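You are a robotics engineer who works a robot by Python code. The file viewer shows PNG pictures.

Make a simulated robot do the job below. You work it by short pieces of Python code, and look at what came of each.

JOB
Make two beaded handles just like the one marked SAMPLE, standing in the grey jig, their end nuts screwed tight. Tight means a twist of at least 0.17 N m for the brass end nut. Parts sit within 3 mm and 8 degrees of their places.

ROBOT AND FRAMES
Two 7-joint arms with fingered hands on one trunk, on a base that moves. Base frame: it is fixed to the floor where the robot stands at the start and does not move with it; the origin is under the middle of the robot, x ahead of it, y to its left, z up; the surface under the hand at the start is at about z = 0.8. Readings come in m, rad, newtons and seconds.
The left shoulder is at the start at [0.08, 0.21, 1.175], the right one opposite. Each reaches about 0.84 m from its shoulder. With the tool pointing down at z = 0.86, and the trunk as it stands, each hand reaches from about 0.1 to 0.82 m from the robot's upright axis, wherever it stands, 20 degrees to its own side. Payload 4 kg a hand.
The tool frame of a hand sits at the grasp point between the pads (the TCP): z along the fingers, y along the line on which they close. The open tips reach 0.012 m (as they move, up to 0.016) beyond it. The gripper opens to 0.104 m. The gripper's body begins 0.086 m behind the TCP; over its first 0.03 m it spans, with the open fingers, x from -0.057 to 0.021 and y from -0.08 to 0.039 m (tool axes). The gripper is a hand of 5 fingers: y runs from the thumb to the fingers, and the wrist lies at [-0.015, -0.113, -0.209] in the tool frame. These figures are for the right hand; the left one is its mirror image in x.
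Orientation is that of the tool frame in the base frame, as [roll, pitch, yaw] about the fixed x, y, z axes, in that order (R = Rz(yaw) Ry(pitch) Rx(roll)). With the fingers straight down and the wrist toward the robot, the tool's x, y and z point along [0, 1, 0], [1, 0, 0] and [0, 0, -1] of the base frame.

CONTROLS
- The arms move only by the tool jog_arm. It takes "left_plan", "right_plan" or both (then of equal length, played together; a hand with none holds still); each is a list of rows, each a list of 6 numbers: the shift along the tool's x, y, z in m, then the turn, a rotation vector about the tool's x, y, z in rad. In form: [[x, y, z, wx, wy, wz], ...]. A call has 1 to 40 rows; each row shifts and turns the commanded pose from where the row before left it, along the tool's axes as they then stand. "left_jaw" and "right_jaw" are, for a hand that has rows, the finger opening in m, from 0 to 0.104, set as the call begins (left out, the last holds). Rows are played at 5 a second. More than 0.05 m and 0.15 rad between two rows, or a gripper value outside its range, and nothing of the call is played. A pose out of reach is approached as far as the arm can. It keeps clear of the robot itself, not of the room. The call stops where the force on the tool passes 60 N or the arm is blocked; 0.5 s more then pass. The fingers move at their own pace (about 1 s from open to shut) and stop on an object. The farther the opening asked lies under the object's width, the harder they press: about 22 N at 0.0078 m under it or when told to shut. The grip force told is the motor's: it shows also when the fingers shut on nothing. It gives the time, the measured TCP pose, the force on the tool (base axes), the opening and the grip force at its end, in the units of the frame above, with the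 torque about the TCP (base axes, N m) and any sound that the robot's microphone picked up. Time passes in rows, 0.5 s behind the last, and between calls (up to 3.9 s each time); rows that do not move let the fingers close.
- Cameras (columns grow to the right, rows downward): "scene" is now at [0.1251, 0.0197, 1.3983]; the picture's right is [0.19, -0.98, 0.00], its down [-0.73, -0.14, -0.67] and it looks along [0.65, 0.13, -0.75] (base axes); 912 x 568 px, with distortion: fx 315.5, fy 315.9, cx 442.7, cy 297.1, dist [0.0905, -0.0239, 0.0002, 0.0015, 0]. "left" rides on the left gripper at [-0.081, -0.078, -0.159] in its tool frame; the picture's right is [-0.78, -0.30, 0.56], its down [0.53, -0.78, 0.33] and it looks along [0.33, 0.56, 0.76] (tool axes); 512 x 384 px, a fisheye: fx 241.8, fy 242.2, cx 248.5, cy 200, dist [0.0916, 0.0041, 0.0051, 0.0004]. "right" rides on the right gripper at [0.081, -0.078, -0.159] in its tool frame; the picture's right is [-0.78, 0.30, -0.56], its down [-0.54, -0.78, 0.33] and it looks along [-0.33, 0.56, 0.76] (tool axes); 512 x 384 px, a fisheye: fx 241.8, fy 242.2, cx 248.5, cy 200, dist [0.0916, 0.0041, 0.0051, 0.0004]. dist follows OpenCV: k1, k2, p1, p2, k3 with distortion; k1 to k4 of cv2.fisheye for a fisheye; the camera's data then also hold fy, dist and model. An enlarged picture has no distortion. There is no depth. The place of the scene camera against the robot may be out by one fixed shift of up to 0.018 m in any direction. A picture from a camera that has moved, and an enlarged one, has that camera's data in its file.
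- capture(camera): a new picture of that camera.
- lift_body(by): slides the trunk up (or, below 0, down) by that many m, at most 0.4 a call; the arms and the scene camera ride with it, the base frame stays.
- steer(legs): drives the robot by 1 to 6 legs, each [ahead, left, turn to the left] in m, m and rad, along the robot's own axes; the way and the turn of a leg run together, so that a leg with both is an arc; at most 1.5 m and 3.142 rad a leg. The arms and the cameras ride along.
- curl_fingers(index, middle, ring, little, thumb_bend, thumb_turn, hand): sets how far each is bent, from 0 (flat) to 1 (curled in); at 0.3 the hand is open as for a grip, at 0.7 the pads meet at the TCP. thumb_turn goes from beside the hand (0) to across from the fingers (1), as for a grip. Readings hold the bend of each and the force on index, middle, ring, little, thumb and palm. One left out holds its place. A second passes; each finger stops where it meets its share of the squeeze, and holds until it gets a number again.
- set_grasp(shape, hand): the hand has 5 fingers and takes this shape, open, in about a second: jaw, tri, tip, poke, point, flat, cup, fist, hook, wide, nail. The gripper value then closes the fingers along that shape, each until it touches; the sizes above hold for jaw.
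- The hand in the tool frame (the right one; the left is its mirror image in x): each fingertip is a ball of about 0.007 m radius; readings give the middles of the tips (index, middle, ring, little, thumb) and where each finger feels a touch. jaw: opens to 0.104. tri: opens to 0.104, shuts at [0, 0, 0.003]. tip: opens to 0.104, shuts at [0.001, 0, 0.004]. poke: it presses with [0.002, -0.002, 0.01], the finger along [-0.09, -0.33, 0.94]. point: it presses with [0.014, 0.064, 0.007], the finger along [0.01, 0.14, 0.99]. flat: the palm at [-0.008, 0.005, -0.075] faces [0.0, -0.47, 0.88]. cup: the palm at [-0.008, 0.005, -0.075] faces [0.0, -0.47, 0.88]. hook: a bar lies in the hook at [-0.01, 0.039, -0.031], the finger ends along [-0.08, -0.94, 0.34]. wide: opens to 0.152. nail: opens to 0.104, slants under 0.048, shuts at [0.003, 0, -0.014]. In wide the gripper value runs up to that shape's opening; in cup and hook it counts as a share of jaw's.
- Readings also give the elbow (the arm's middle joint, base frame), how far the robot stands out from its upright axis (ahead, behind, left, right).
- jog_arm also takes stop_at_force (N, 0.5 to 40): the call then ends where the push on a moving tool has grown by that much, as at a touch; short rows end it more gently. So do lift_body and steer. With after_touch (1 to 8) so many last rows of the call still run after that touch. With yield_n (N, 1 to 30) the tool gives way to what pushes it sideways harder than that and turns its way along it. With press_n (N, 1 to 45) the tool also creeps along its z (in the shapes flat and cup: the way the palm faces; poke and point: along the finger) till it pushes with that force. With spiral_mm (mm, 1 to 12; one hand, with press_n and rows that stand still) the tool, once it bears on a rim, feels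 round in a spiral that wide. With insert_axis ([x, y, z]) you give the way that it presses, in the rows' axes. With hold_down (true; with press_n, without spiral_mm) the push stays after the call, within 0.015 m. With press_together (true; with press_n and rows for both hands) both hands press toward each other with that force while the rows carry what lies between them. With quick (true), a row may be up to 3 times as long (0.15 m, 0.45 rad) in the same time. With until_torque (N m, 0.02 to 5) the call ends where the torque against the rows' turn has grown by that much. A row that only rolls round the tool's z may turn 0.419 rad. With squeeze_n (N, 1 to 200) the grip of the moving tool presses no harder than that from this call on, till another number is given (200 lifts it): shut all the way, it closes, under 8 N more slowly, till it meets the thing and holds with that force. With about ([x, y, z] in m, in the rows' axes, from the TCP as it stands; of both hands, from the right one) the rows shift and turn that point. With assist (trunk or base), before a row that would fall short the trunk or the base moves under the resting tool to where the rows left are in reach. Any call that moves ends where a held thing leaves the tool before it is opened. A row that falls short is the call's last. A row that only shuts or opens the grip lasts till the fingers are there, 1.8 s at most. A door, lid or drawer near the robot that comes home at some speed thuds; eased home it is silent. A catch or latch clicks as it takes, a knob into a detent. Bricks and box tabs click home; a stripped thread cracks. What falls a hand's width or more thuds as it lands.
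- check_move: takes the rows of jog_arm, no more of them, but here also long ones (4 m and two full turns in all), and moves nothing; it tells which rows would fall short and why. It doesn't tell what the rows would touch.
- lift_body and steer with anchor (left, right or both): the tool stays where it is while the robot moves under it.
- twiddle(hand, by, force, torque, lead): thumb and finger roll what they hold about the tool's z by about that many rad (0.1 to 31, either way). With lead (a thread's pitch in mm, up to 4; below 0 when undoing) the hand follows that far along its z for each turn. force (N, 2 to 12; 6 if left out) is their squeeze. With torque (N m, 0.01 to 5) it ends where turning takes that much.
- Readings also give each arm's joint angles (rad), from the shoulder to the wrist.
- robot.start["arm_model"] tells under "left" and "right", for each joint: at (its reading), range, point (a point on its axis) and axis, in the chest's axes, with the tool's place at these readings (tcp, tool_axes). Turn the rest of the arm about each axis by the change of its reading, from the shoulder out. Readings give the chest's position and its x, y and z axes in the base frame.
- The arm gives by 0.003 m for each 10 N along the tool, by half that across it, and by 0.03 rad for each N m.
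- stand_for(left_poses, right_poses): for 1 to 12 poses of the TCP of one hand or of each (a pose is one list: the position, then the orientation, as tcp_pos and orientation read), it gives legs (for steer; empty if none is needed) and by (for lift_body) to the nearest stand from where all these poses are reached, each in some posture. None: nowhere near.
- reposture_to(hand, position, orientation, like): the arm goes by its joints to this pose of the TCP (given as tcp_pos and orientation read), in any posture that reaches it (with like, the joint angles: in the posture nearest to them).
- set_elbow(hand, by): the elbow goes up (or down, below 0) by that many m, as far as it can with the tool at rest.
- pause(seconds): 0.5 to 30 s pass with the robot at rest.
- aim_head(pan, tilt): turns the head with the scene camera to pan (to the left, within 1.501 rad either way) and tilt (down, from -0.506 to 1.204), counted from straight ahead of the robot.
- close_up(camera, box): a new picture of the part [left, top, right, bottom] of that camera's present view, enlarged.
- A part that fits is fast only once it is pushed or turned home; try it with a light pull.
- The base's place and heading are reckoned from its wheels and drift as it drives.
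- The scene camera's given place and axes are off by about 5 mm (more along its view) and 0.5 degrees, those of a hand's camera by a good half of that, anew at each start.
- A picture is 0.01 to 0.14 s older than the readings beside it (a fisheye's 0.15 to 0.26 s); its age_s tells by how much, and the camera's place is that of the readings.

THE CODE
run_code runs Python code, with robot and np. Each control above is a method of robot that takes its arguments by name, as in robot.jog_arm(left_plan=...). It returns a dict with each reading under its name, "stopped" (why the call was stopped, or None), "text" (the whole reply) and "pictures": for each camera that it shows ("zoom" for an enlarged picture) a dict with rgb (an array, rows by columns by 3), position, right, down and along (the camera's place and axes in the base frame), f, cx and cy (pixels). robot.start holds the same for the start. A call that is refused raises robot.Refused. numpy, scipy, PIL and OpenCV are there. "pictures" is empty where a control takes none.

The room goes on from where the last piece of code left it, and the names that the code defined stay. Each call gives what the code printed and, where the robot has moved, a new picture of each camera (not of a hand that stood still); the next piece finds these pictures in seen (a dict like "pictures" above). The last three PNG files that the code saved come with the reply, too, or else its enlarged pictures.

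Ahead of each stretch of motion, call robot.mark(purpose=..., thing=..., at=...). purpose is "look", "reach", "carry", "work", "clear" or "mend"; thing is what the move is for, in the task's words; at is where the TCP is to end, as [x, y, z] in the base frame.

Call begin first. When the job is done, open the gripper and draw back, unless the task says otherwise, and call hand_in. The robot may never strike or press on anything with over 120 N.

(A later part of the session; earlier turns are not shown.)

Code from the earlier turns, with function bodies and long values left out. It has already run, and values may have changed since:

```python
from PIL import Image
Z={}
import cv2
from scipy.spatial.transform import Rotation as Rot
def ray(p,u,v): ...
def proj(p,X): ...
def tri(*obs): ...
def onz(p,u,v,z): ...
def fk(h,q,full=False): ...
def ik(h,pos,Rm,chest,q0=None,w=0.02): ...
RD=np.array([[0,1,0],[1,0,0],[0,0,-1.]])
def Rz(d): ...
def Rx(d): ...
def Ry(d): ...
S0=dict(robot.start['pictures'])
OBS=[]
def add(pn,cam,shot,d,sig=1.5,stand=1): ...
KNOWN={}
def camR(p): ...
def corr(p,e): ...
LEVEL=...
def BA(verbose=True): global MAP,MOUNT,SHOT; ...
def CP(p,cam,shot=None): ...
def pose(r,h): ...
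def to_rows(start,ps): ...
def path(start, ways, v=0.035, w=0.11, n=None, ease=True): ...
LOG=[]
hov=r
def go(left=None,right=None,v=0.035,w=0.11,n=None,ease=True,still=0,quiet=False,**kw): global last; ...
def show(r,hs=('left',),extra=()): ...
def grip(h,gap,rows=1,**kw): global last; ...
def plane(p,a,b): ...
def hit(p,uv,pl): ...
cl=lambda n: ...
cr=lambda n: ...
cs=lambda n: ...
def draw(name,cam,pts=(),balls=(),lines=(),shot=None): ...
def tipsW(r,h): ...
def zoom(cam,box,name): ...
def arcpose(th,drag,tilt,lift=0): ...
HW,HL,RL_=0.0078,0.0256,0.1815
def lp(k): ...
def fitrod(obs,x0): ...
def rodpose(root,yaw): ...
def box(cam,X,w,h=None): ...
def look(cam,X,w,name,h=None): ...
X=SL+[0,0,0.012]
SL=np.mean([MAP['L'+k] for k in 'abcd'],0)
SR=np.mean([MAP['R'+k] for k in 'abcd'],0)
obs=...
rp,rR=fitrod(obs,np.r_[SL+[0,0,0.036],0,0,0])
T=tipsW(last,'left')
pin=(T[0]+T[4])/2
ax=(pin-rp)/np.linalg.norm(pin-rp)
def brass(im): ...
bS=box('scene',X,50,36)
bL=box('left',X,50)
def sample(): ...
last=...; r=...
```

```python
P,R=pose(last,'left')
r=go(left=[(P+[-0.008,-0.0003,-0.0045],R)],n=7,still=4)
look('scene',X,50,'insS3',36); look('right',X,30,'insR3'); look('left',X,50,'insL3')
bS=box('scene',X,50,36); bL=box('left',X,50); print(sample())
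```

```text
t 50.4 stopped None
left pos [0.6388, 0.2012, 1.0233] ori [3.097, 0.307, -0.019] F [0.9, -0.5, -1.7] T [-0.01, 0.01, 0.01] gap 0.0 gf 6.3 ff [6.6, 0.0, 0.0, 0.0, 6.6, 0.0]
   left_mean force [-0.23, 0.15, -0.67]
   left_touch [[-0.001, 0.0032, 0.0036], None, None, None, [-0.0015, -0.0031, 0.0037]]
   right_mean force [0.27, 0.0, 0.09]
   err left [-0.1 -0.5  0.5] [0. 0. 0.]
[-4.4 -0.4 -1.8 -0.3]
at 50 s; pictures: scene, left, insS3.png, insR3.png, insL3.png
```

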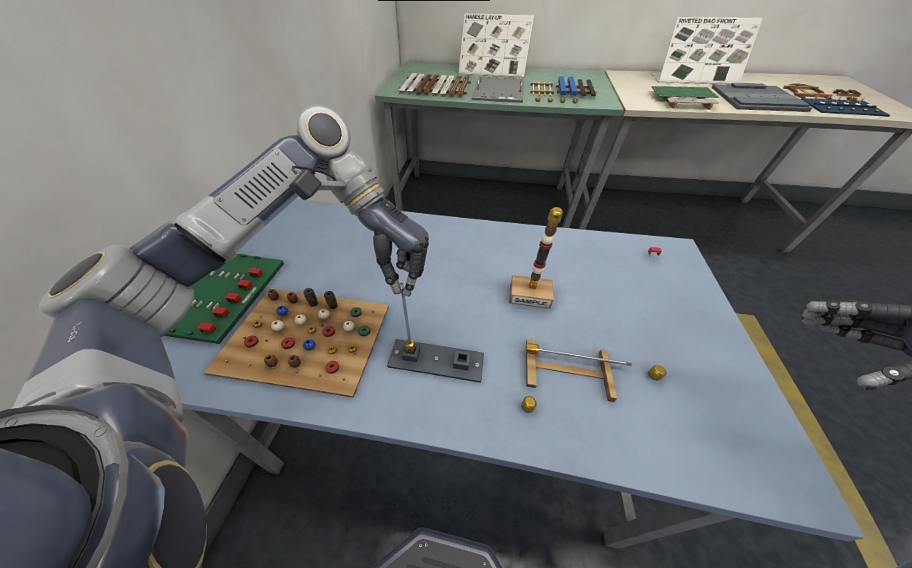

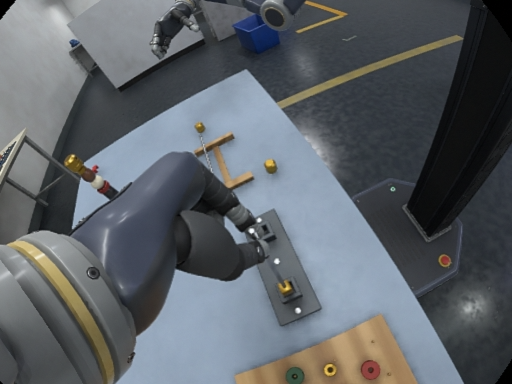

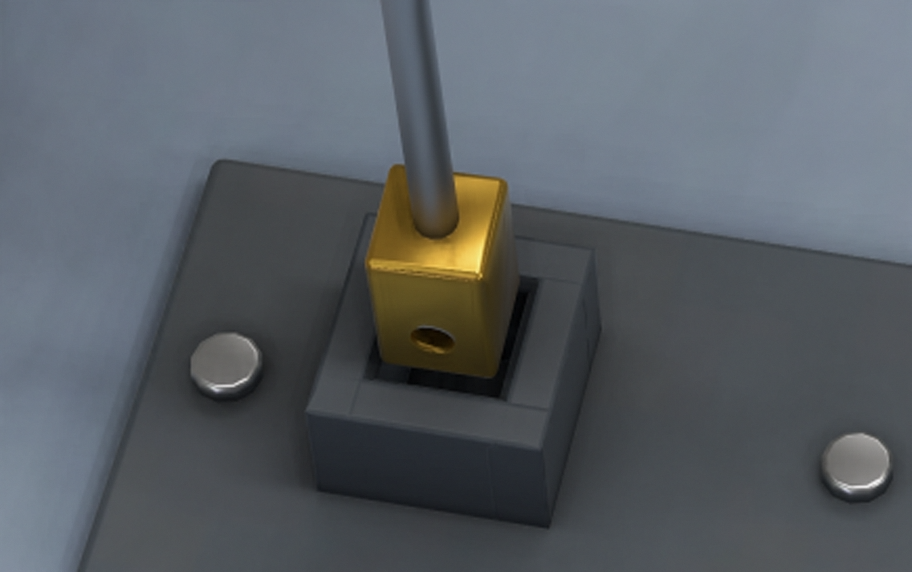

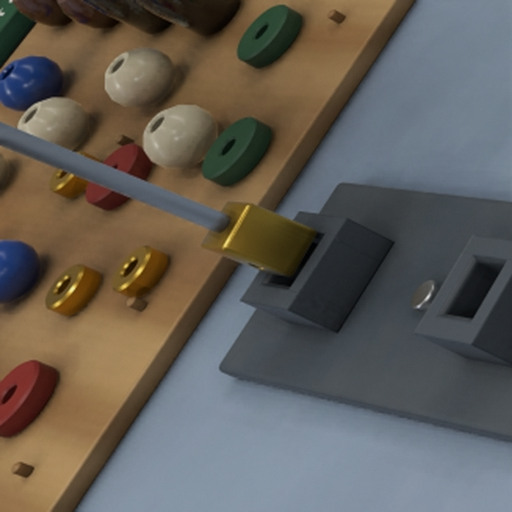

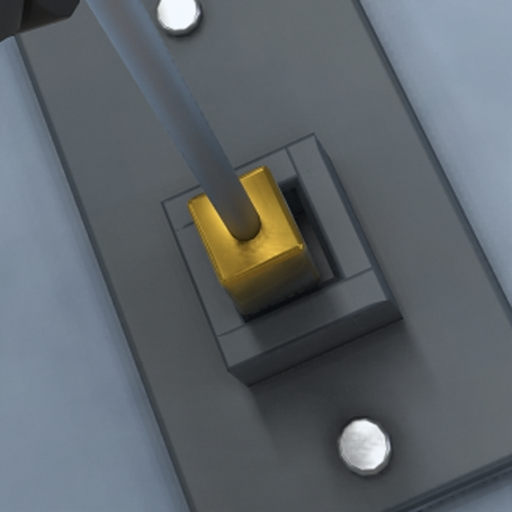

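```python
def shifted(name,cam,refs):
    # camera with principal point nudged so that map points land where they are seen
    p=CP(Z[name],cam); dv=np.mean([np.array(uv)-proj(p,MAP[k]) for k,uv in refs.items()],0); p['cx']+=dv[0]; p['cy']+=dv[1]; print(name,'nudge',dv); return p
ps_=shifted('insS3','scene',dict(Lb=(594,250),Lc=(543,448),Ld=(307,412),s1=(226,362)))
pr_=shifted('insR3','right',dict(Lb=(343,217),Ld=(242,300),s2=(423,294)))
pl_=shifted('insL3','left',dict(Lb=(162,203),Lc=(314,133),Ld=(391,299),La=(228,368),s1=(365,446)))
obs=[(ps_,{'t++':(391,165),'t+-':(506,179),'t--':(482,280),'t-+':(366,261),'b-+':(381,360),'b--':(495,379)}),
(pr_,{'t+-':(249,204),'t--':(219,254),'t-+':(203,245),'t++':(229,202),'b+-':(318,233),'b--':(292,277)}),
(pl_,{'t+-':(188,200),'t--':(265,166),'t-+':(304,246),'t++':(223,282),'b++':(241,315),'b-+':(320,283)})]
rp,rR=fitrod(obs,np.r_[SL+[0,0,0.03],0,0,0])
print('end-SL',rp-HL*rR[:,2]-SL)
```

```text
insS3 nudge [ 0.2175 -1.8588]
insR3 nudge [ 0.3931 -1.3935]
insL3 nudge [ 13.3664 -13.3369]
res [ 1. -5.  3. -2. -1.  1. -2.  1. -0. -1.  0. -2.  2.  1.  5. -3. -2.  3. -1. -0.  2. -1.  2.  1. -1. -2.  4. -4.  2.  3. -0.  3.  2.  0.  2. -2.]
root [0.645  0.2028 0.8534] end [0.6466 0.203  0.8279] axis [-0.0621 -0.0059  0.9981] yaw 2.0322454813609623
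end-SL [0.0018 0.0007 0.0001]
at 50 s; pictures: none, as the robot has not moved
```

```python
for n in ('insL','insL2','insL3'):
    p=Z[n]; print(n,p['position'],p['right'],p['along'],p['f'],p['cx'],p['cy'],{k:np.round(proj(CP(p,'left'),MAP[k])) for k in ('Lb','Lc','Ld','La','s1')})
print(LOG[-2]['left_joint angles'],LOG[-1]['left_joint angles'],LOG[-2]['chest position'],LOG[-1]['chest position'])
```

```text
insL [0.6186 0.2885 1.2002] [-0.9061  0.2875 -0.3106] [ 0.088  -0.59   -0.8026] 1910.0 -109.2 -450.7 {'Lb': array([153., 223.]), 'Lc': array([302., 154.]), 'Ld': array([380., 317.]), 'La': array([221., 387.]), 's1': array([356., 462.])}
insL2 [0.6186 0.2883 1.2003] [-0.9062  0.2874 -0.3101] [ 0.0879 -0.5896 -0.8029] 1910.0 -117.6 -451.1 {'Lb': array([144., 223.]), 'Lc': array([293., 154.]), 'Ld': array([371., 317.]), 'La': array([212., 387.]), 's1': array([347., 462.])}
insL3 [0.6078 0.2869 1.1946] [-0.9068  0.2878 -0.3078] [ 0.0851 -0.5902 -0.8028] 1910.0 -51.4 -484.0 {'Lb': array([150., 215.]), 'Lc': array([300., 146.]), 'Ld': array([376., 312.]), 'La': array([215., 384.]), 's1': array([352., 459.])}
[0.703, 1.41, -1.168, 1.236, 2.028, -1.749, -0.834] [0.73, 1.4, -1.189, 1.281, 2.035, -1.726, -0.827] [0.1857, 0.048, 1.1751] [0.1852, 0.0487, 1.1755]
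at 50 s; pictures: none, as the robot has not moved
```

```python
for r_,n in ((LOG[-1],'insL3'),(LOG[-2],'insL'),(LOG[-3],'rodL12'),(hov,'rackL2')):
    P,R=pose(r_,'left'); print(n,R.T@(Z[n]['position']-P),R.T@Z[n]['along'],R.T@Z[n]['right'])
P,R=pose(last,'left')
robot.mark(purpose='carry',thing='near rod into the left socket',at=[0.646,0.2012,1.0])
r=go(left=[(P+[-0.0003,-0.0002,-0.009],R),(P+[0.004,-0.0002,-0.016],R)],n=8,ease=False,stop_at_force=2.0)
look('scene',X,50,'insS4',36); look('left',X,50,'insL4')
```

```text
insL3 [-0.0829 -0.0782 -0.1571] [0.3344 0.5551 0.7617] [-0.7764 -0.2956  0.5564]
insL [-0.0807 -0.0788 -0.1595] [0.3369 0.5548 0.7607] [-0.7758 -0.2945  0.5582]
rodL12 [-0.0806 -0.0777 -0.1611] [0.3325 0.5553 0.7622] [-0.7767 -0.2971  0.5553]
rackL2 [-0.0809 -0.0785 -0.1605] [0.3362 0.5551 0.7609] [-0.7757 -0.2947  0.5579]
t 52.5 stopped None
left pos [0.6418, 0.2013, 1.0064] ori [3.097, 0.307, -0.019] F [0.5, -0.2, -0.6] T [0.05, 0.0, 0.03] gap 0.0 gf 6.6 ff [6.6, 0.1, 0.1, 0.1, 6.5, 0.0]
   left_touch [[-0.0006, 0.0023, 0.0038], None, None, None, [-0.0017, -0.0031, 0.003]]
   err left [-1.   0.3 -0.9] [0. 0. 0.]
at 53 s; pictures: scene, left, insS4.png, insL4.png
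```

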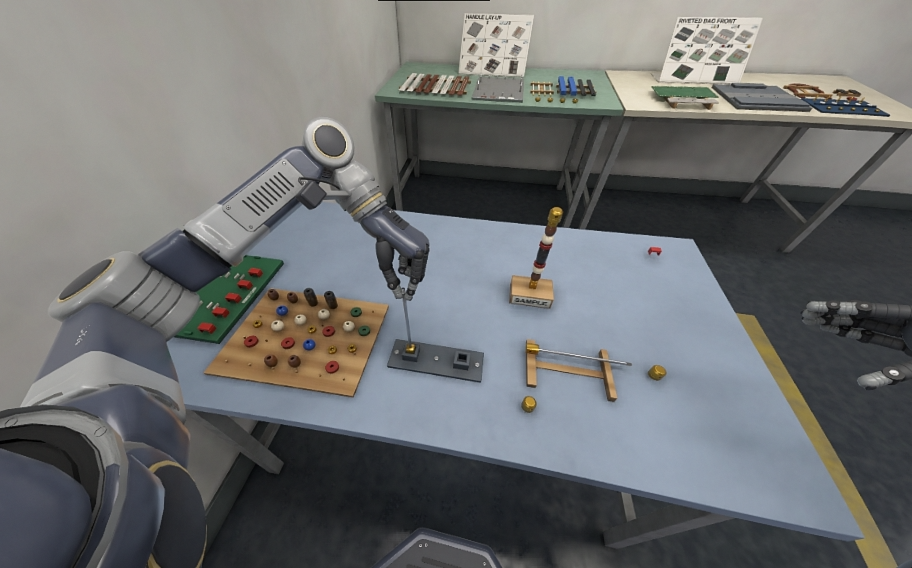

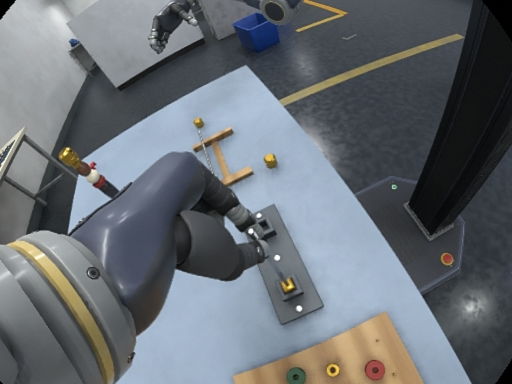

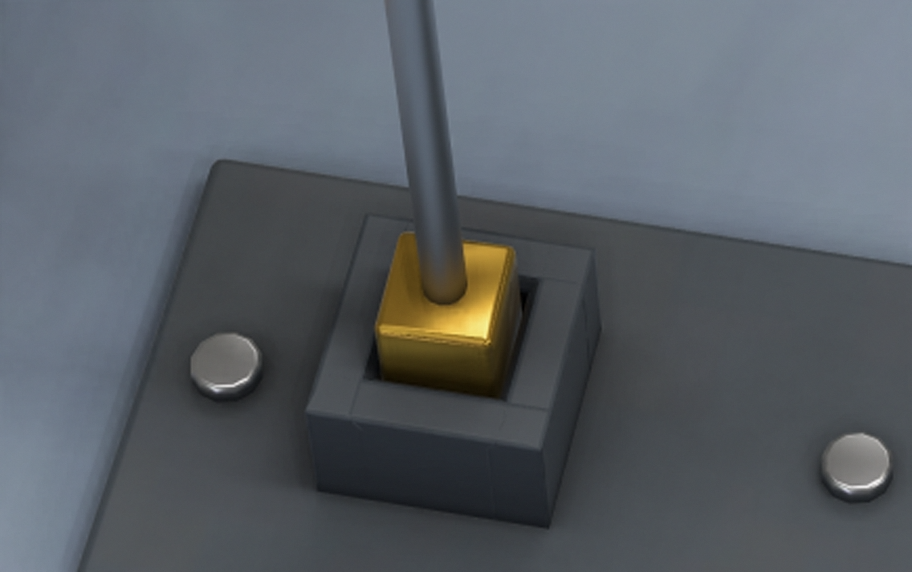

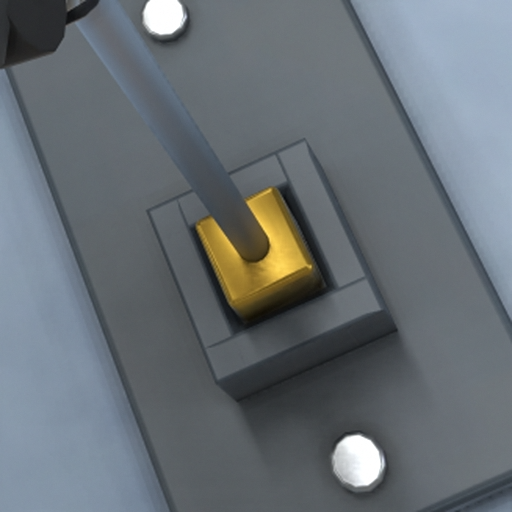

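```python
P,R=pose(last,'left')
r=go(left=[(P+[0.004,0,-0.004],R),(P+[0.0042,0,-0.013],R)],n=9,ease=False,stop_at_force=3.0)
print(r['left_fingertips'])
look('scene',X,50,'insS5',36); look('left',X,50,'insL5')
```

```text
t 54.5 stopped stopped in row 7 (left hand): the force on the tool changed by as much as was asked; the commanded pose now lies on the row's line, as far along as the tool got
left pos [0.647, 0.2019, 1.002] ori [3.097, 0.307, -0.019] F [-0.2, 0.3, 0.8] T [0.02, 0.0, -0.01] gap 0.0014 gf 6.7 ff [7.2, 0.1, 0.1, 0.1, 7.3, 0.0]
   left_touch [[-0.0011, 0.0025, 0.0039], None, None, None, [-0.001, -0.0037, 0.0027]]
   stopped in row 7 (left hand) the force on the tool changed by as much as was asked; the commanded pose now lies on the row's line, as far along as the tool got
   err left [1.  0.6 8.6] [0. 0. 0.]
[[-0.0009, 0.0064, 0.0038], [0.0091, -0.0022, -0.0593], [0.0252, -0.0041, -0.0655], [0.0368, -0.0056, -0.0708], [0.0001, -0.0092, 0.0032]]
at 54 s; pictures: scene, left, insS5.png, insL5.png
```

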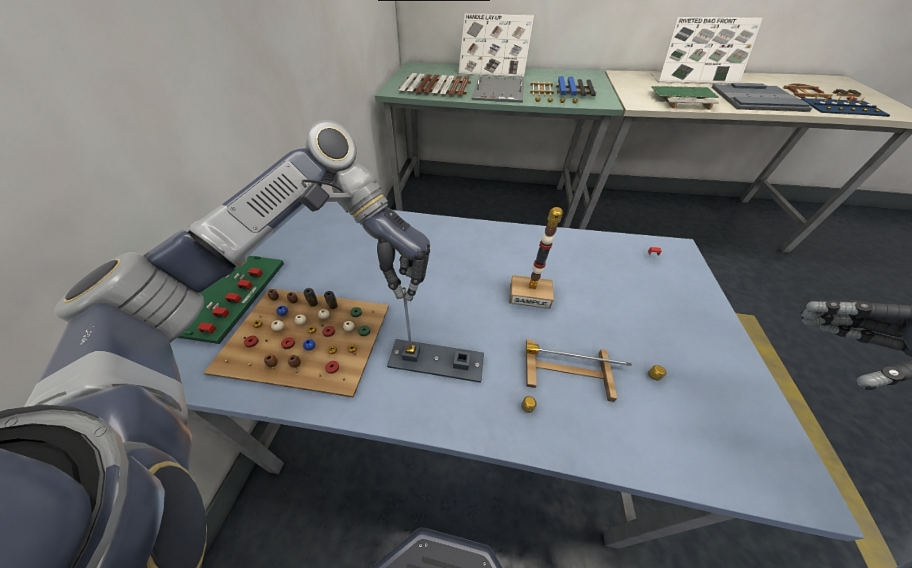

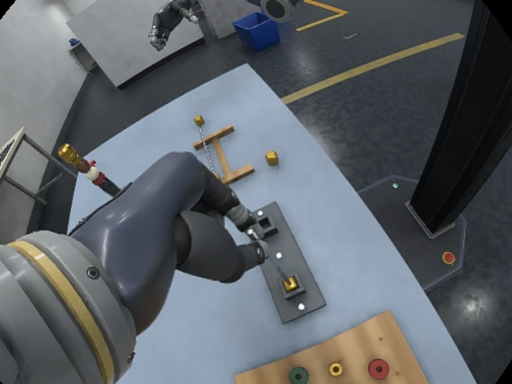

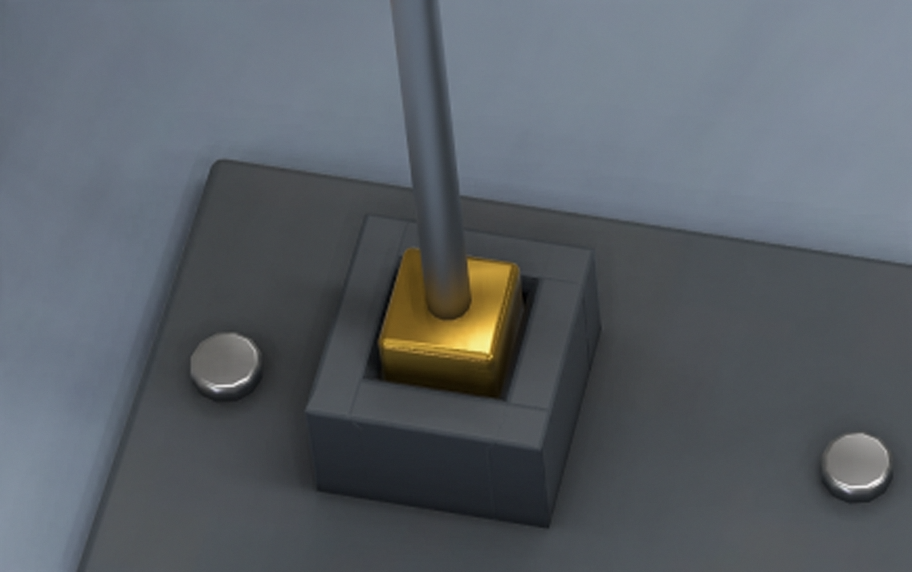

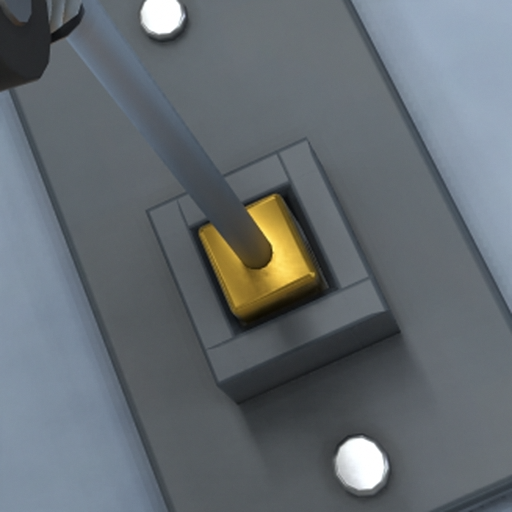

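```python
ps_=shifted('insS5','scene',dict(Lb=(594,250),Lc=(543,448),Ld=(307,412),s1=(226,362)))
pl_=shifted('insL5','left',dict(Lb=(147,210),Lc=(307,138),Ld=(388,312),La=(218,384),s1=(362,465)))
for a,b in (((382,342),(238,320)),((492,361),(279,193)),((516,263),(198,229)),((406,249),(238,320))): pass
for k,a,b in (('t-+',(382,342),(318,281)),('t--',(492,361),(279,193)),('t+-',(516,263),(198,229)),('t++',(406,249),(238,320))):
    print(k,tri((ps_,*a),(pl_,*b))[0]-SL)
# plate top next to the socket
print([ (z,onz(ps_,549,527,z)-MAP['Lc']) for z in (0.806,0.808,0.81)])
```

```text
insS5 nudge [ 0.5009 -1.3817]
insL5 nudge [ 2.2472 -8.778 ]
t-+ [-0.0073  0.0077  0.0051]
t-- [-0.0072 -0.0077  0.0058]
t+- [ 0.0081 -0.007   0.0063]
t++ [0.0078 0.0087 0.0047]
[(0.806, array([ 0.001 ,  0.0007, -0.0216])), (0.808, array([-0.0001,  0.0002, -0.0196])), (0.81, array([-0.0012, -0.0002, -0.0176]))]
at 54 s; pictures: none, as the robot has not moved
```

```python
P,R=pose(last,'left'); relp=last
look('scene',P+[0,0,0.04],110,'handS',100); look('right',P+[0,0,0.03],60,'handR')
for n,c in (('handS','scene'),('handR','right')):
    draw(n,c,balls=[(t,0.007) for t in tipsW(last,'left')],lines=[(P+R@[-0.02,0,z],P+R@[0.06,0,z]) for z in (0,-0.02,-0.04)]+[(P+R@[0.01,-0.02,z],P+R@[0.01,0.06,z]) for z in (0,-0.02,-0.04)])
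```

```text
at 54 s; pictures: handS.png, handR.png
```

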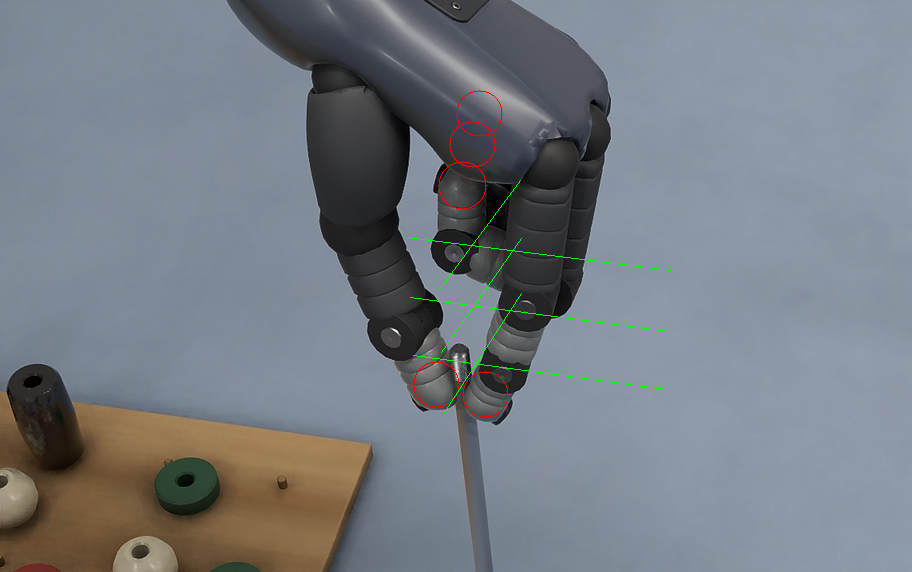

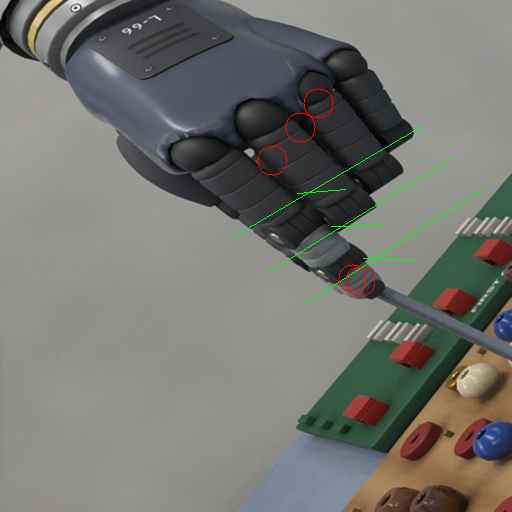

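```python
CAMT={}
for h,rs in (('left',[(robot.start,S0['left']),(hov,Z['rackL2']),(LOG[-4],Z['insL']),(LOG[-5],Z['rodL12']),(LOG[-1],Z['insL5']),(LOG[-2],Z['insL4']),(LOG[-3],Z['insL3'])]),('right',[(robot.start,S0['right']),(hov,Z['rackR2']),(LOG[-1],Z['handR'])])):
    A=[]
    for r_,p in rs:
        P,R=pose(r_,h); A.append(np.r_[R.T@(p['position']-P),Rot.from_matrix(R.T@camR(p)).as_rotvec()])
    print(h,np.array(A),np.mean(A,0))
robot.mark(purpose='clear',thing='first rod, standing in the jig',at=[0.647,0.202,1.05])
r=grip('left',0.032)
P,R=pose(last,'left')
r=go(left=[(P+[0,0,0.045],R)],v=0.02)
look('scene',SL+[0,0,0.1],110,'rod1S',110)
```

```text
left [[-0.0809 -0.0785 -0.1594 -0.6769 -0.6696 -2.5048]
 [-0.0809 -0.0785 -0.1605 -0.6765 -0.6708 -2.5075]
 [-0.0807 -0.0788 -0.1595 -0.6772 -0.6702 -2.5078]
 [-0.0806 -0.0777 -0.1611 -0.6713 -0.6714 -2.5068]
 [-0.0807 -0.0774 -0.1586 -0.673  -0.6706 -2.5078]
 [-0.0816 -0.0783 -0.1602 -0.6741 -0.6685 -2.507 ]
 [-0.0829 -0.0782 -0.1571 -0.6738 -0.6711 -2.5077]] [-0.0812 -0.0782 -0.1595 -0.6747 -0.6703 -2.507 ]
right [[ 0.0802 -0.0776 -0.1581 -0.6734  0.6723  2.5066]
 [ 0.0796 -0.0781 -0.1572 -0.6734  0.6706  2.5078]
 [ 0.0794 -0.0784 -0.1572 -0.6729  0.6712  2.5063]] [ 0.0797 -0.078  -0.1575 -0.6732  0.6714  2.5069]
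t 56.0 stopped None
left pos [0.6469, 0.2019, 1.0019] ori [3.097, 0.307, -0.019] F [-0.5, 0.7, 0.0] T [-0.02, 0.02, 0.01] gap 0.0317 gf 0.1 ff [0.0, 0.1, 0.0, 0.0, 0.0, 0.0]
   left_mean force [0.03, -0.16, 0.21]
   left_fingertips [[-0.0005, 0.0236, 0.0036], [0.0092, -0.0031, -0.0464], [0.025, -0.0067, -0.0543], [0.0358, -0.0079, -0.0618], [-0.0001, -0.024, 0.0034]]
   right_mean force [0.18, -0.16, 0.19]
t 57.9 stopped None
left pos [0.6469, 0.2023, 1.0457] ori [3.097, 0.307, -0.019] F [-0.6, 0.6, -0.6] T [0.01, 0.01, -0.02] gap 0.0317 gf 0.1 ff [0.1, 0.0, 0.0, 0.1, 0.0, 0.1]
   err left [ 0.   0.4 -1.2] [0. 0. 0.]
at 58 s; pictures: scene, left, rod1S.png
```

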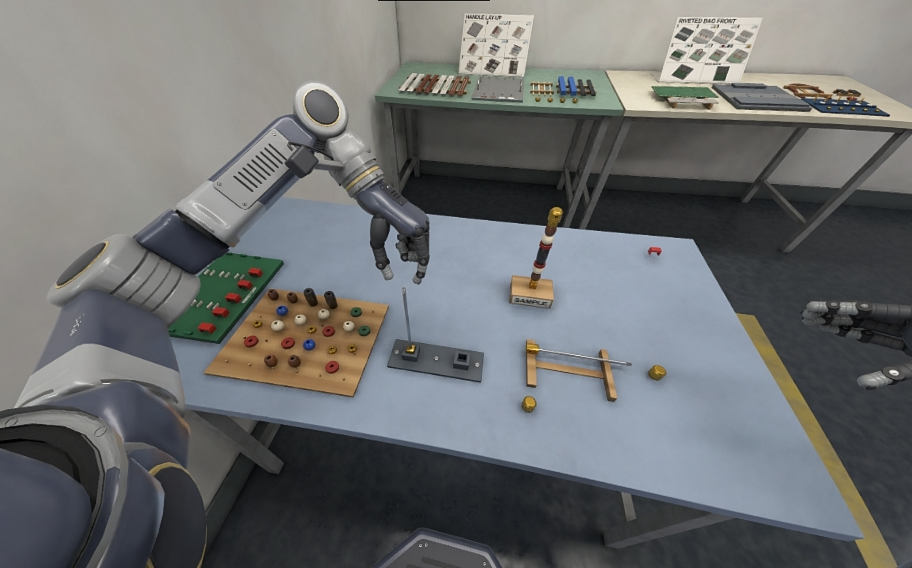

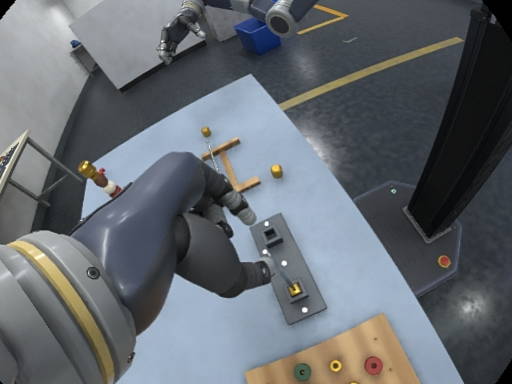

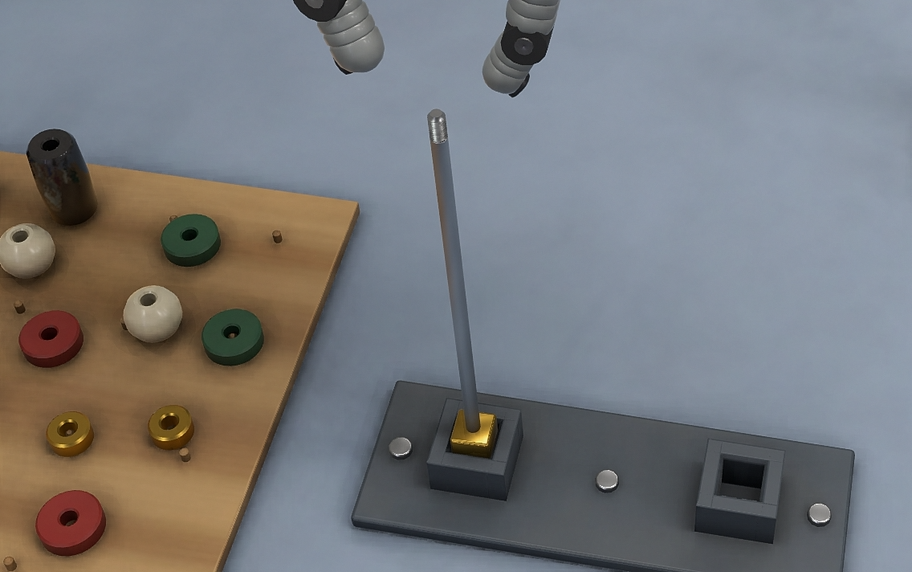

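```python
CAMT={'left':(np.array([-0.081,-0.078,-0.159]),Rot.from_rotvec([-0.6745,-0.6705,-2.507]).as_matrix()),'right':(np.array([0.081,-0.078,-0.159]),Rot.from_rotvec([-0.6745,0.6705,2.507]).as_matrix())}
def fuse(p,h,P,R):
    if 'raw' in p: return p
    p['raw']={k:p[k] for k in ('position','right','down','along')}
    c=P+R@CAMT[h][0]; C=R@CAMT[h][1]
    dr=Rot.from_matrix(C.T@camR(p)).as_rotvec()
    p['position']=0.7*c+0.3*np.array(p['position']); C=C@Rot.from_rotvec(0.2*dr).as_matrix(); p['right'],p['down'],p['along']=C.T
    return p
E=lambda p,o:(np.array(p),Rot.from_euler('xyz',o).as_matrix())
shotpose={('left',0):pose(robot.start,'left'),('right',0):pose(robot.start,'right'),('left',1):E([0.5648,0.4095,1.066],[-3.141,0.003,1.573]),('right',1):E([0.7739,0.0238,1.13],[-3.14,0.002,1.572]),('left',2):pose(hov,'left'),('right',2):pose(hov,'right'),('right',13):pose(hov,'right'),('left',7):E([0.6459,-0.174,0.8182],[3.139,-0.007,1.794]),('left',8):E([0.6678,-0.23,0.8673],[-3.141,0.006,1.95]),('left',13):E([0.6469,0.2021,1.0273],[3.097,0.306,-0.02])}
for o in OBS:
    if o[1]!='scene': fuse(Z[o[0]],o[1],*shotpose[(o[1],o[2])])
def zoom(cam,box,name):
    r=robot.close_up(camera=cam,box=[int(round(x)) for x in box])
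    p=dict(r['pictures']['zoom']); 
    if cam!='scene': fuse(p,cam,*pose(last,cam))
    Z[name]=p; Image.fromarray(p['rgb']).save(name+'.png'); return p
OBS[:]=[o for o in OBS if not (o[0]=='insR' and o[4]=='Lc')]
BA()
tip1=np.array([0.645,0.2023,1.015])
look('left',[0.645,0.2,0.9],100,'t1L'); look('right',tip1,40,'t1R'); look('scene',tip1+[0,0,0.01],50,'t1S',36)
```

```text
rms 0.5412302429945003 od [ 0.0005 -0.0013 -0.0004]
{'scene': array([-0.0011,  0.0058, -0.0114,  0.0071,  0.0013, -0.0132]), 'left': array([-0.0005,  0.0019, -0.0049, -0.0003, -0.0058,  0.0011]), 'right': array([-0.0017,  0.0001, -0.007 , -0.0011, -0.0017,  0.0045])}
  bad insR whiteB [-0.4034 -2.8031]
at 58 s; pictures: t1L.png, t1R.png, t1S.png
```

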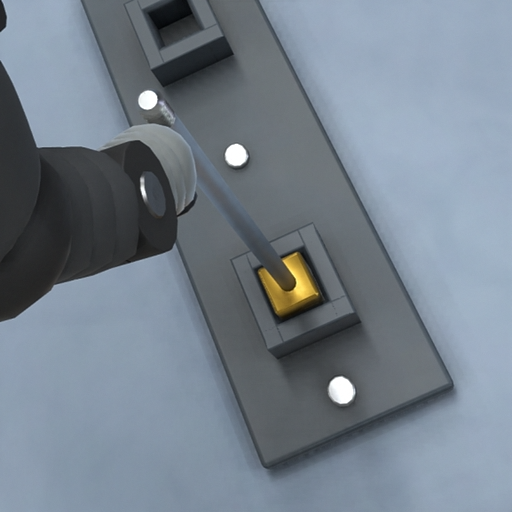

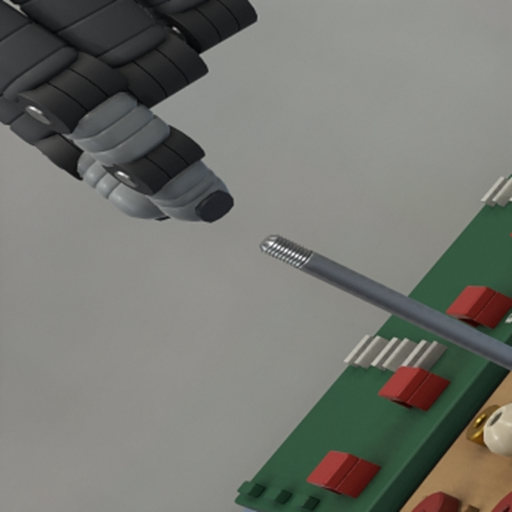

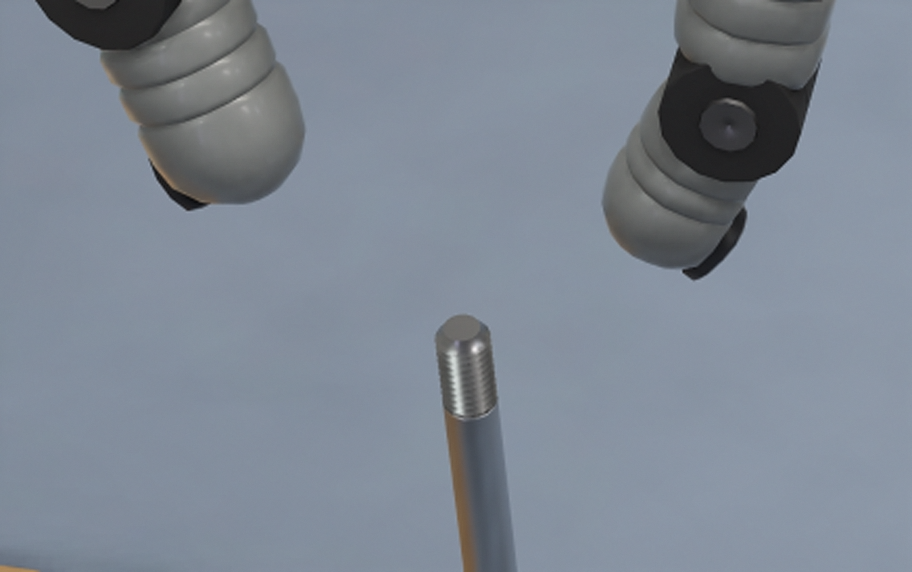

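```python
add('t1L','left',14,dict(tip1=(148,100),s2=(236,155),s1=(342,391),Lb=(231,259),Lc=(312,222),Ld=(353,311),La=(268,349)))
add('t1R','right',13,dict(tip1=(264,244)),sig=2)
add('t1S','scene',14,dict(tip1=(461,328),Lth14=(232,133),Lix14=(669,203)),sig=4)
add('rod1S','scene',14,dict(s1=(400,446),s2=(607,479),s3=(819,513),redB=(68,517),brassA=(169,421),whiteB=(148,299),green1=(190,234),black2=(51,145)))
T=tipsW(last,'left'); KNOWN['Lth14']=(T[4],0.0008); KNOWN['Lix14']=(T[0],0.0008)
BA()
print(MAP['tip1'],MAP['Lth14']-T[4],MAP['Lix14']-T[0])
SL=np.mean([MAP['L'+k] for k in 'abcd'],0); SR=np.mean([MAP['R'+k] for k in 'abcd'],0); print(SL,SR)
tip,root=MAP['tipfar'].copy(),MAP['rootfar'].copy(); print(tip,root)
d=(tip-root)/np.linalg.norm(tip-root); az=np.degrees(np.arctan2(d[0],-d[1])); g=tip-0.018*d
Rg=Rz(az)@Rx(15)@RD
robot.mark(purpose='reach',thing='far rod, near its threaded end',at=list(map(float,g)))
r=robot.set_grasp(shape='tip',hand='right'); last=r
wl=[([0.64,0.28,1.05],Rz(-50)@Rx(-10)@RD),([0.625,0.35,0.93],RD)]
wr=[([0.70,-0.27,0.93],Rz(az)@Rx(28)@RD),(g+[0,0,0.035],Rg)]
r=go(left=wl,right=wr,v=0.025,w=0.11,right_jaw=0.016,left_jaw=0.03,still=1)
look('right',g,110,'farR'); look('scene',g+[0,0,0.01],70,'farS',50); look('left',[0.65,0.42,0.815],200,'boardL2')
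```

```text
rms 0.5322224710790241 od [ 0.0004 -0.0014 -0.0001]
{'scene': array([-0.0013,  0.0061, -0.0118,  0.0078,  0.0013, -0.0132]), 'left': array([-0.0008,  0.0019, -0.0053, -0.0005, -0.0061,  0.0013]), 'right': array([-0.0016, -0.0002, -0.0074, -0.0013, -0.0019,  0.0048])}
  bad insR whiteB [-0.4016 -2.8045]
[0.6449 0.203  1.0178] [ 0.     -0.0002 -0.0001] [-0.0006 -0.     -0.0006]
[0.645  0.2027 0.8284] [0.6484 0.0928 0.8283]
[ 0.7135 -0.2471  0.8211] [ 0.7079 -0.0657  0.8211]
t 63.5 stopped None
left pos [0.6242, 0.3494, 0.9286] ori [3.141, 0.004, 1.571] F [-0.2, -0.1, -0.2] T [0.0, 0.0, -0.02] gap 0.0308 gf 0.0 ff [0.0, 0.0, 0.0, 0.1, 0.1, 0.0]
right pos [0.7121, -0.2291, 0.8542] ori [3.139, -0.264, 1.606] F [-0.4, 0.0, 0.7] T [0.0, -0.02, 0.04] gap 0.0147 gf 0.1 ff [0.0, 0.0, 0.1, 0.0, 0.0, 0.0]
   err left [-0.8 -0.6 -1.4] [-0.23 -0.03  0.01]
   err right [-0.8  0.  -1.9] [ 0.13 -0.14  0.22]
at 64 s; pictures: scene, right, left, farR.png, farS.png, boardL2.png
```

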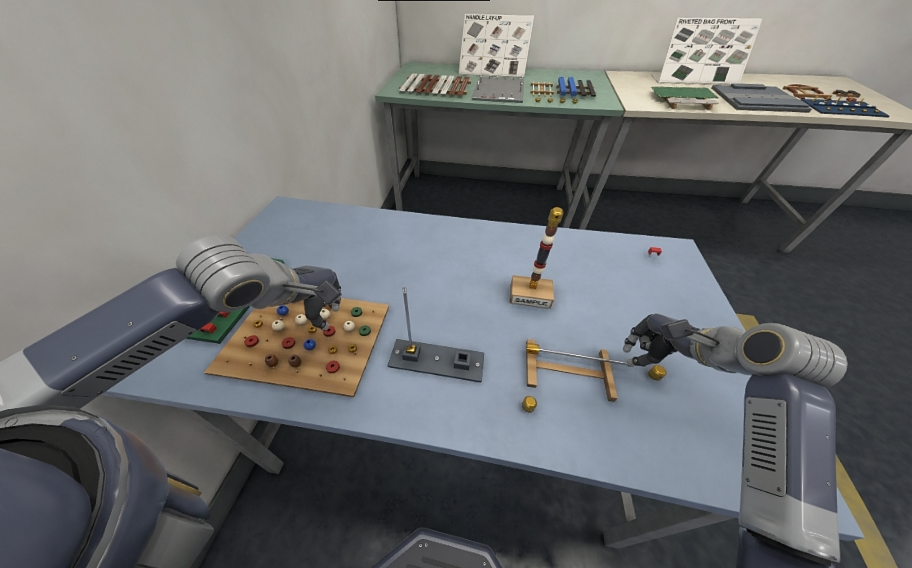

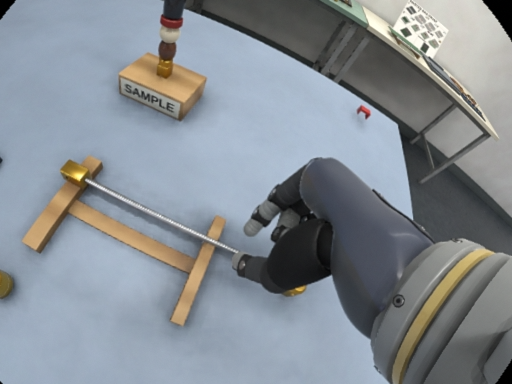

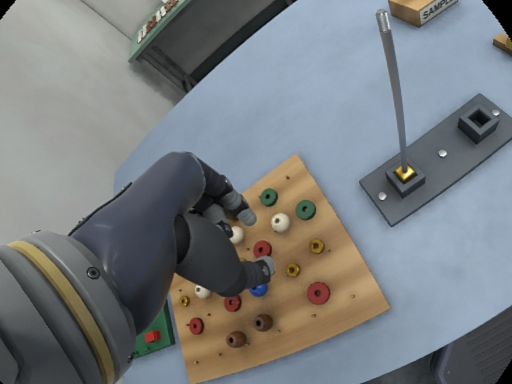

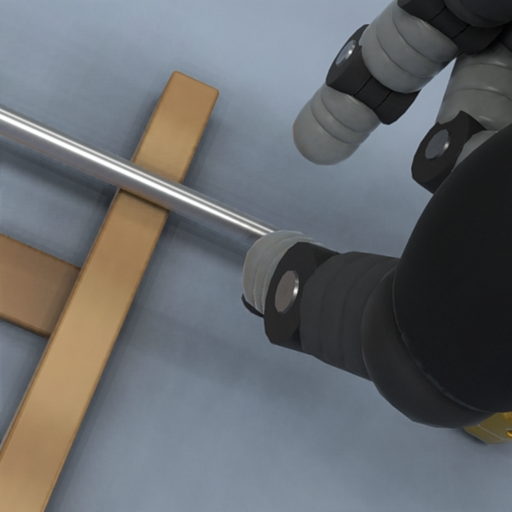

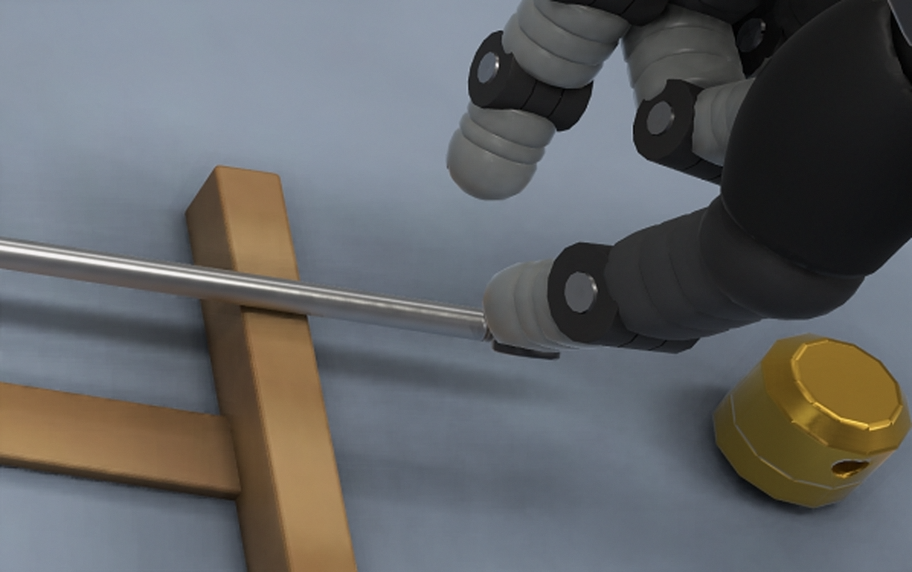

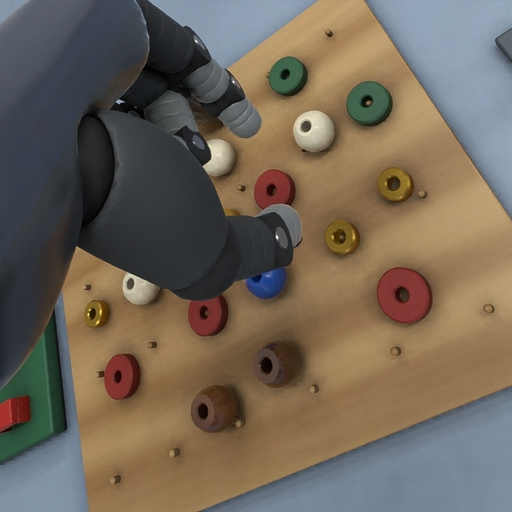

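```python
add('boardL2','left',15,dict(green1=(285,73),green2=(367,101),whiteB=(306,126),redA=(272,190),brassA=(394,184),brassB=(340,236),redB=(402,294),redC=(205,313),brassD=(92,313),redD=(117,376),brownA=(265,366),brownB=(202,411),peg1=(488,308),peg2=(329,32),peg3=(395,351),peg4=(313,388),pegA=(422,194),peg5=(237,423),peg6=(172,452),peg7=(113,479),peg8=(151,345),peg9=(99,374),peg10=(241,187),peg11=(86,287)))
add('boardS1','scene',1,dict(pegA=(703,399),peg5=(270,469),peg6=(151,450),peg7=(32,428),peg8=(234,322),peg9=(121,303),peg10=(528,243),peg11=(201,192)))
LEVEL[7]+=['pegA']+['peg%d'%i for i in range(5,12)]
T=tipsW(last,'right'); KNOWN['Rix15']=(T[0],0.0008); KNOWN['Rth15']=(T[4],0.0008)
add('farS','scene',15,dict(Rix15=(491,157),Rth15=(530,305),nut2=(848,375)),sig=3)
add('farR','right',15,dict(Rix15=(324,134),Rth15=(283,268)),sig=3)
look('left',MAP['tip1'],70,'t1L2'); look('right',MAP['rootfar'],70,'rootR15'); look('left',MAP['s2'],130,'jigL15')
BA()
for n,c in (('farR','right'),('farS','scene')): draw(n,c,balls=[(T[0],.007),(T[4],.007)],lines=[(MAP['tipfar'],MAP['rootfar'])],shot=15)
Image.fromarray(np.hstack([Z['t1L2']['rgb'],Z['rootR15']['rgb'],Z['jigL15']['rgb']])).save('multi.png')
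print(proj(cl('t1L2'),MAP['tip1']),proj(CP(Z['rootR15'],'right'),MAP['rootfar']),[proj(cl('jigL15'),MAP[k]) for k in ('s1','s2','s3')])
```

```text
rms 0.5203536194064411 od [ 0.0002 -0.0011 -0.0001]
{'scene': array([-0.0013,  0.0059, -0.0113,  0.0074,  0.0016, -0.013 ]), 'left': array([-0.001 ,  0.0021, -0.0051, -0.0001, -0.006 ,  0.0015]), 'right': array([-0.0021, -0.0002, -0.0074, -0.0013, -0.0012,  0.0048])}
  bad insR whiteB [-0.3479 -2.8855]
[251.905  142.1807] [281.7309 256.6301] [array([ 12.7598, 393.1733]), array([197.915 , 284.2312]), array([434.2401, 144.9835])]
at 64 s; pictures: farR.png, farS.png, multi.png
```

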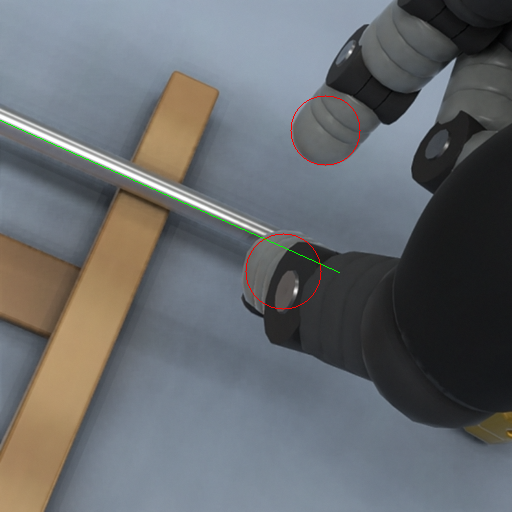

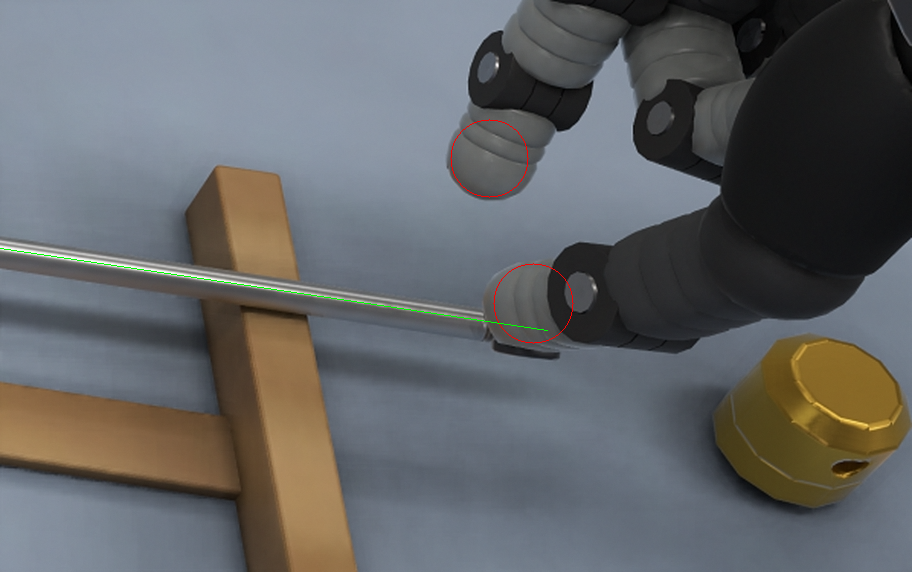

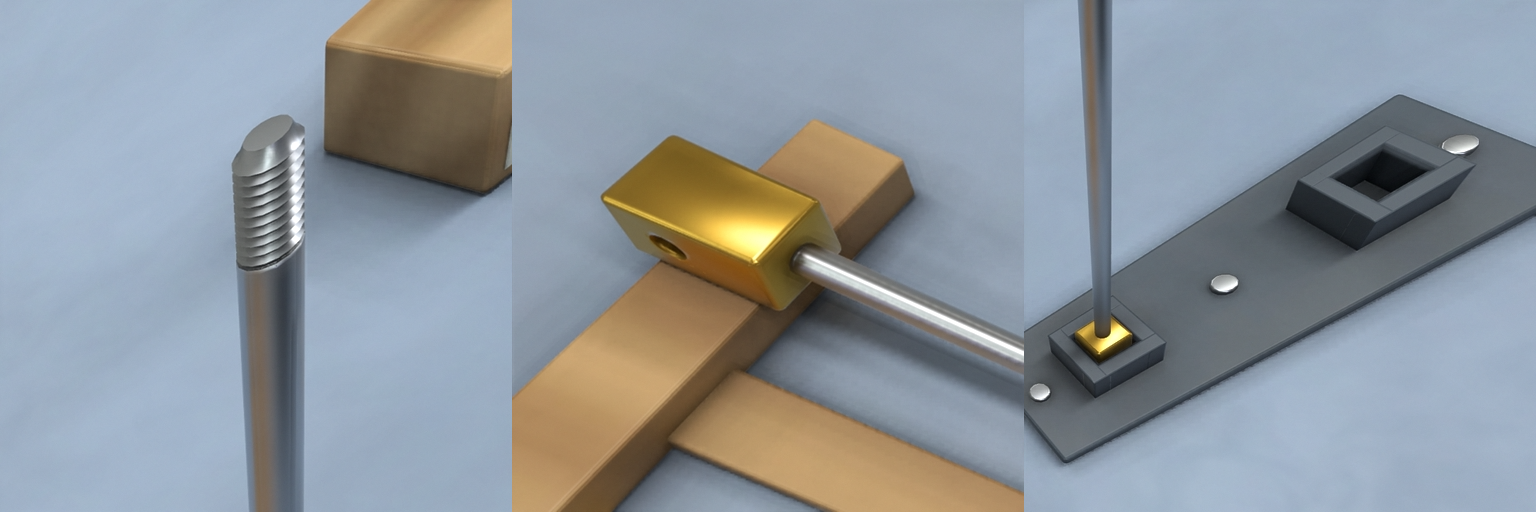

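```python
add('t1L2','left',15,dict(tip1=(268,132)),sig=3); add('rootR15','right',15,dict(rootfar=(289,259)),sig=3); add('jigL15','left',15,dict(s1=(16,392),s2=(200,283),s3=(436,144)))
BA()
tip,root=MAP['tipfar'].copy(),MAP['rootfar'].copy(); print(tip,root,MAP['tip1'])
d=(tip-root)/np.linalg.norm(tip-root); az=np.degrees(np.arctan2(d[0],-d[1])); g=tip-0.018*d
Rg=Rz(az)@Rx(15)@RD
r=go(right=[(g-Rg@[0,-0.0007,0.0034],Rg)],v=0.010)
T=tipsW(r,'right'); print((T[0]+T[4])/2-g,r['right_fingertips'])
if abs(((T[0]+T[4])/2-g)[2])<0.0013:
    r=grip('right',0.002,rows=3,squeeze_n=7)
T=tipsW(r,'right')
look('right',g,70,'pinR16'); draw('pinR16','right',pts=[(T[0]+T[4])/2,tip],lines=[(tip,root)])
look('scene',g,50,'pinS16',36); draw('pinS16','scene',pts=[(T[0]+T[4])/2,tip],lines=[(tip,root)],shot=15)
```

```text
rms 0.5185767582563499 od [ 0.0002 -0.0011 -0.0001]
{'scene': array([-0.0014,  0.0056, -0.0113,  0.007 ,  0.0016, -0.013 ]), 'left': array([-0.0013,  0.0019, -0.0051, -0.0005, -0.0052,  0.0015]), 'right': array([-0.0022, -0.0002, -0.0078, -0.0011, -0.0009,  0.0046])}
  bad insR whiteB [-0.3201 -2.8504]
[ 0.7135 -0.2471  0.8211] [ 0.708  -0.0659  0.8211] [0.6451 0.2027 1.0179]
t 64.9 stopped None
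right pos [0.7142, -0.2294, 0.827] ori [3.138, -0.262, 1.598] F [-0.3, -0.2, 1.0] T [0.01, 0.01, -0.06] gap 0.0147 gf 0.1 ff [0.0, 0.1, 0.0, 0.1, 0.0, 0.0]
   err right [0.6 0.5 2.6] [ 0.02 -0.2  -0.22]
[0.0011 0.0005 0.0029] [[0.0003, 0.0151, 0.0037], [-0.009, -0.0039, -0.0472], [-0.0259, -0.0066, -0.0548], [-0.0364, -0.0087, -0.0624], [-0.0003, -0.0155, 0.0025]]
at 65 s; pictures: scene, right, pinR16.png, pinS16.png
```

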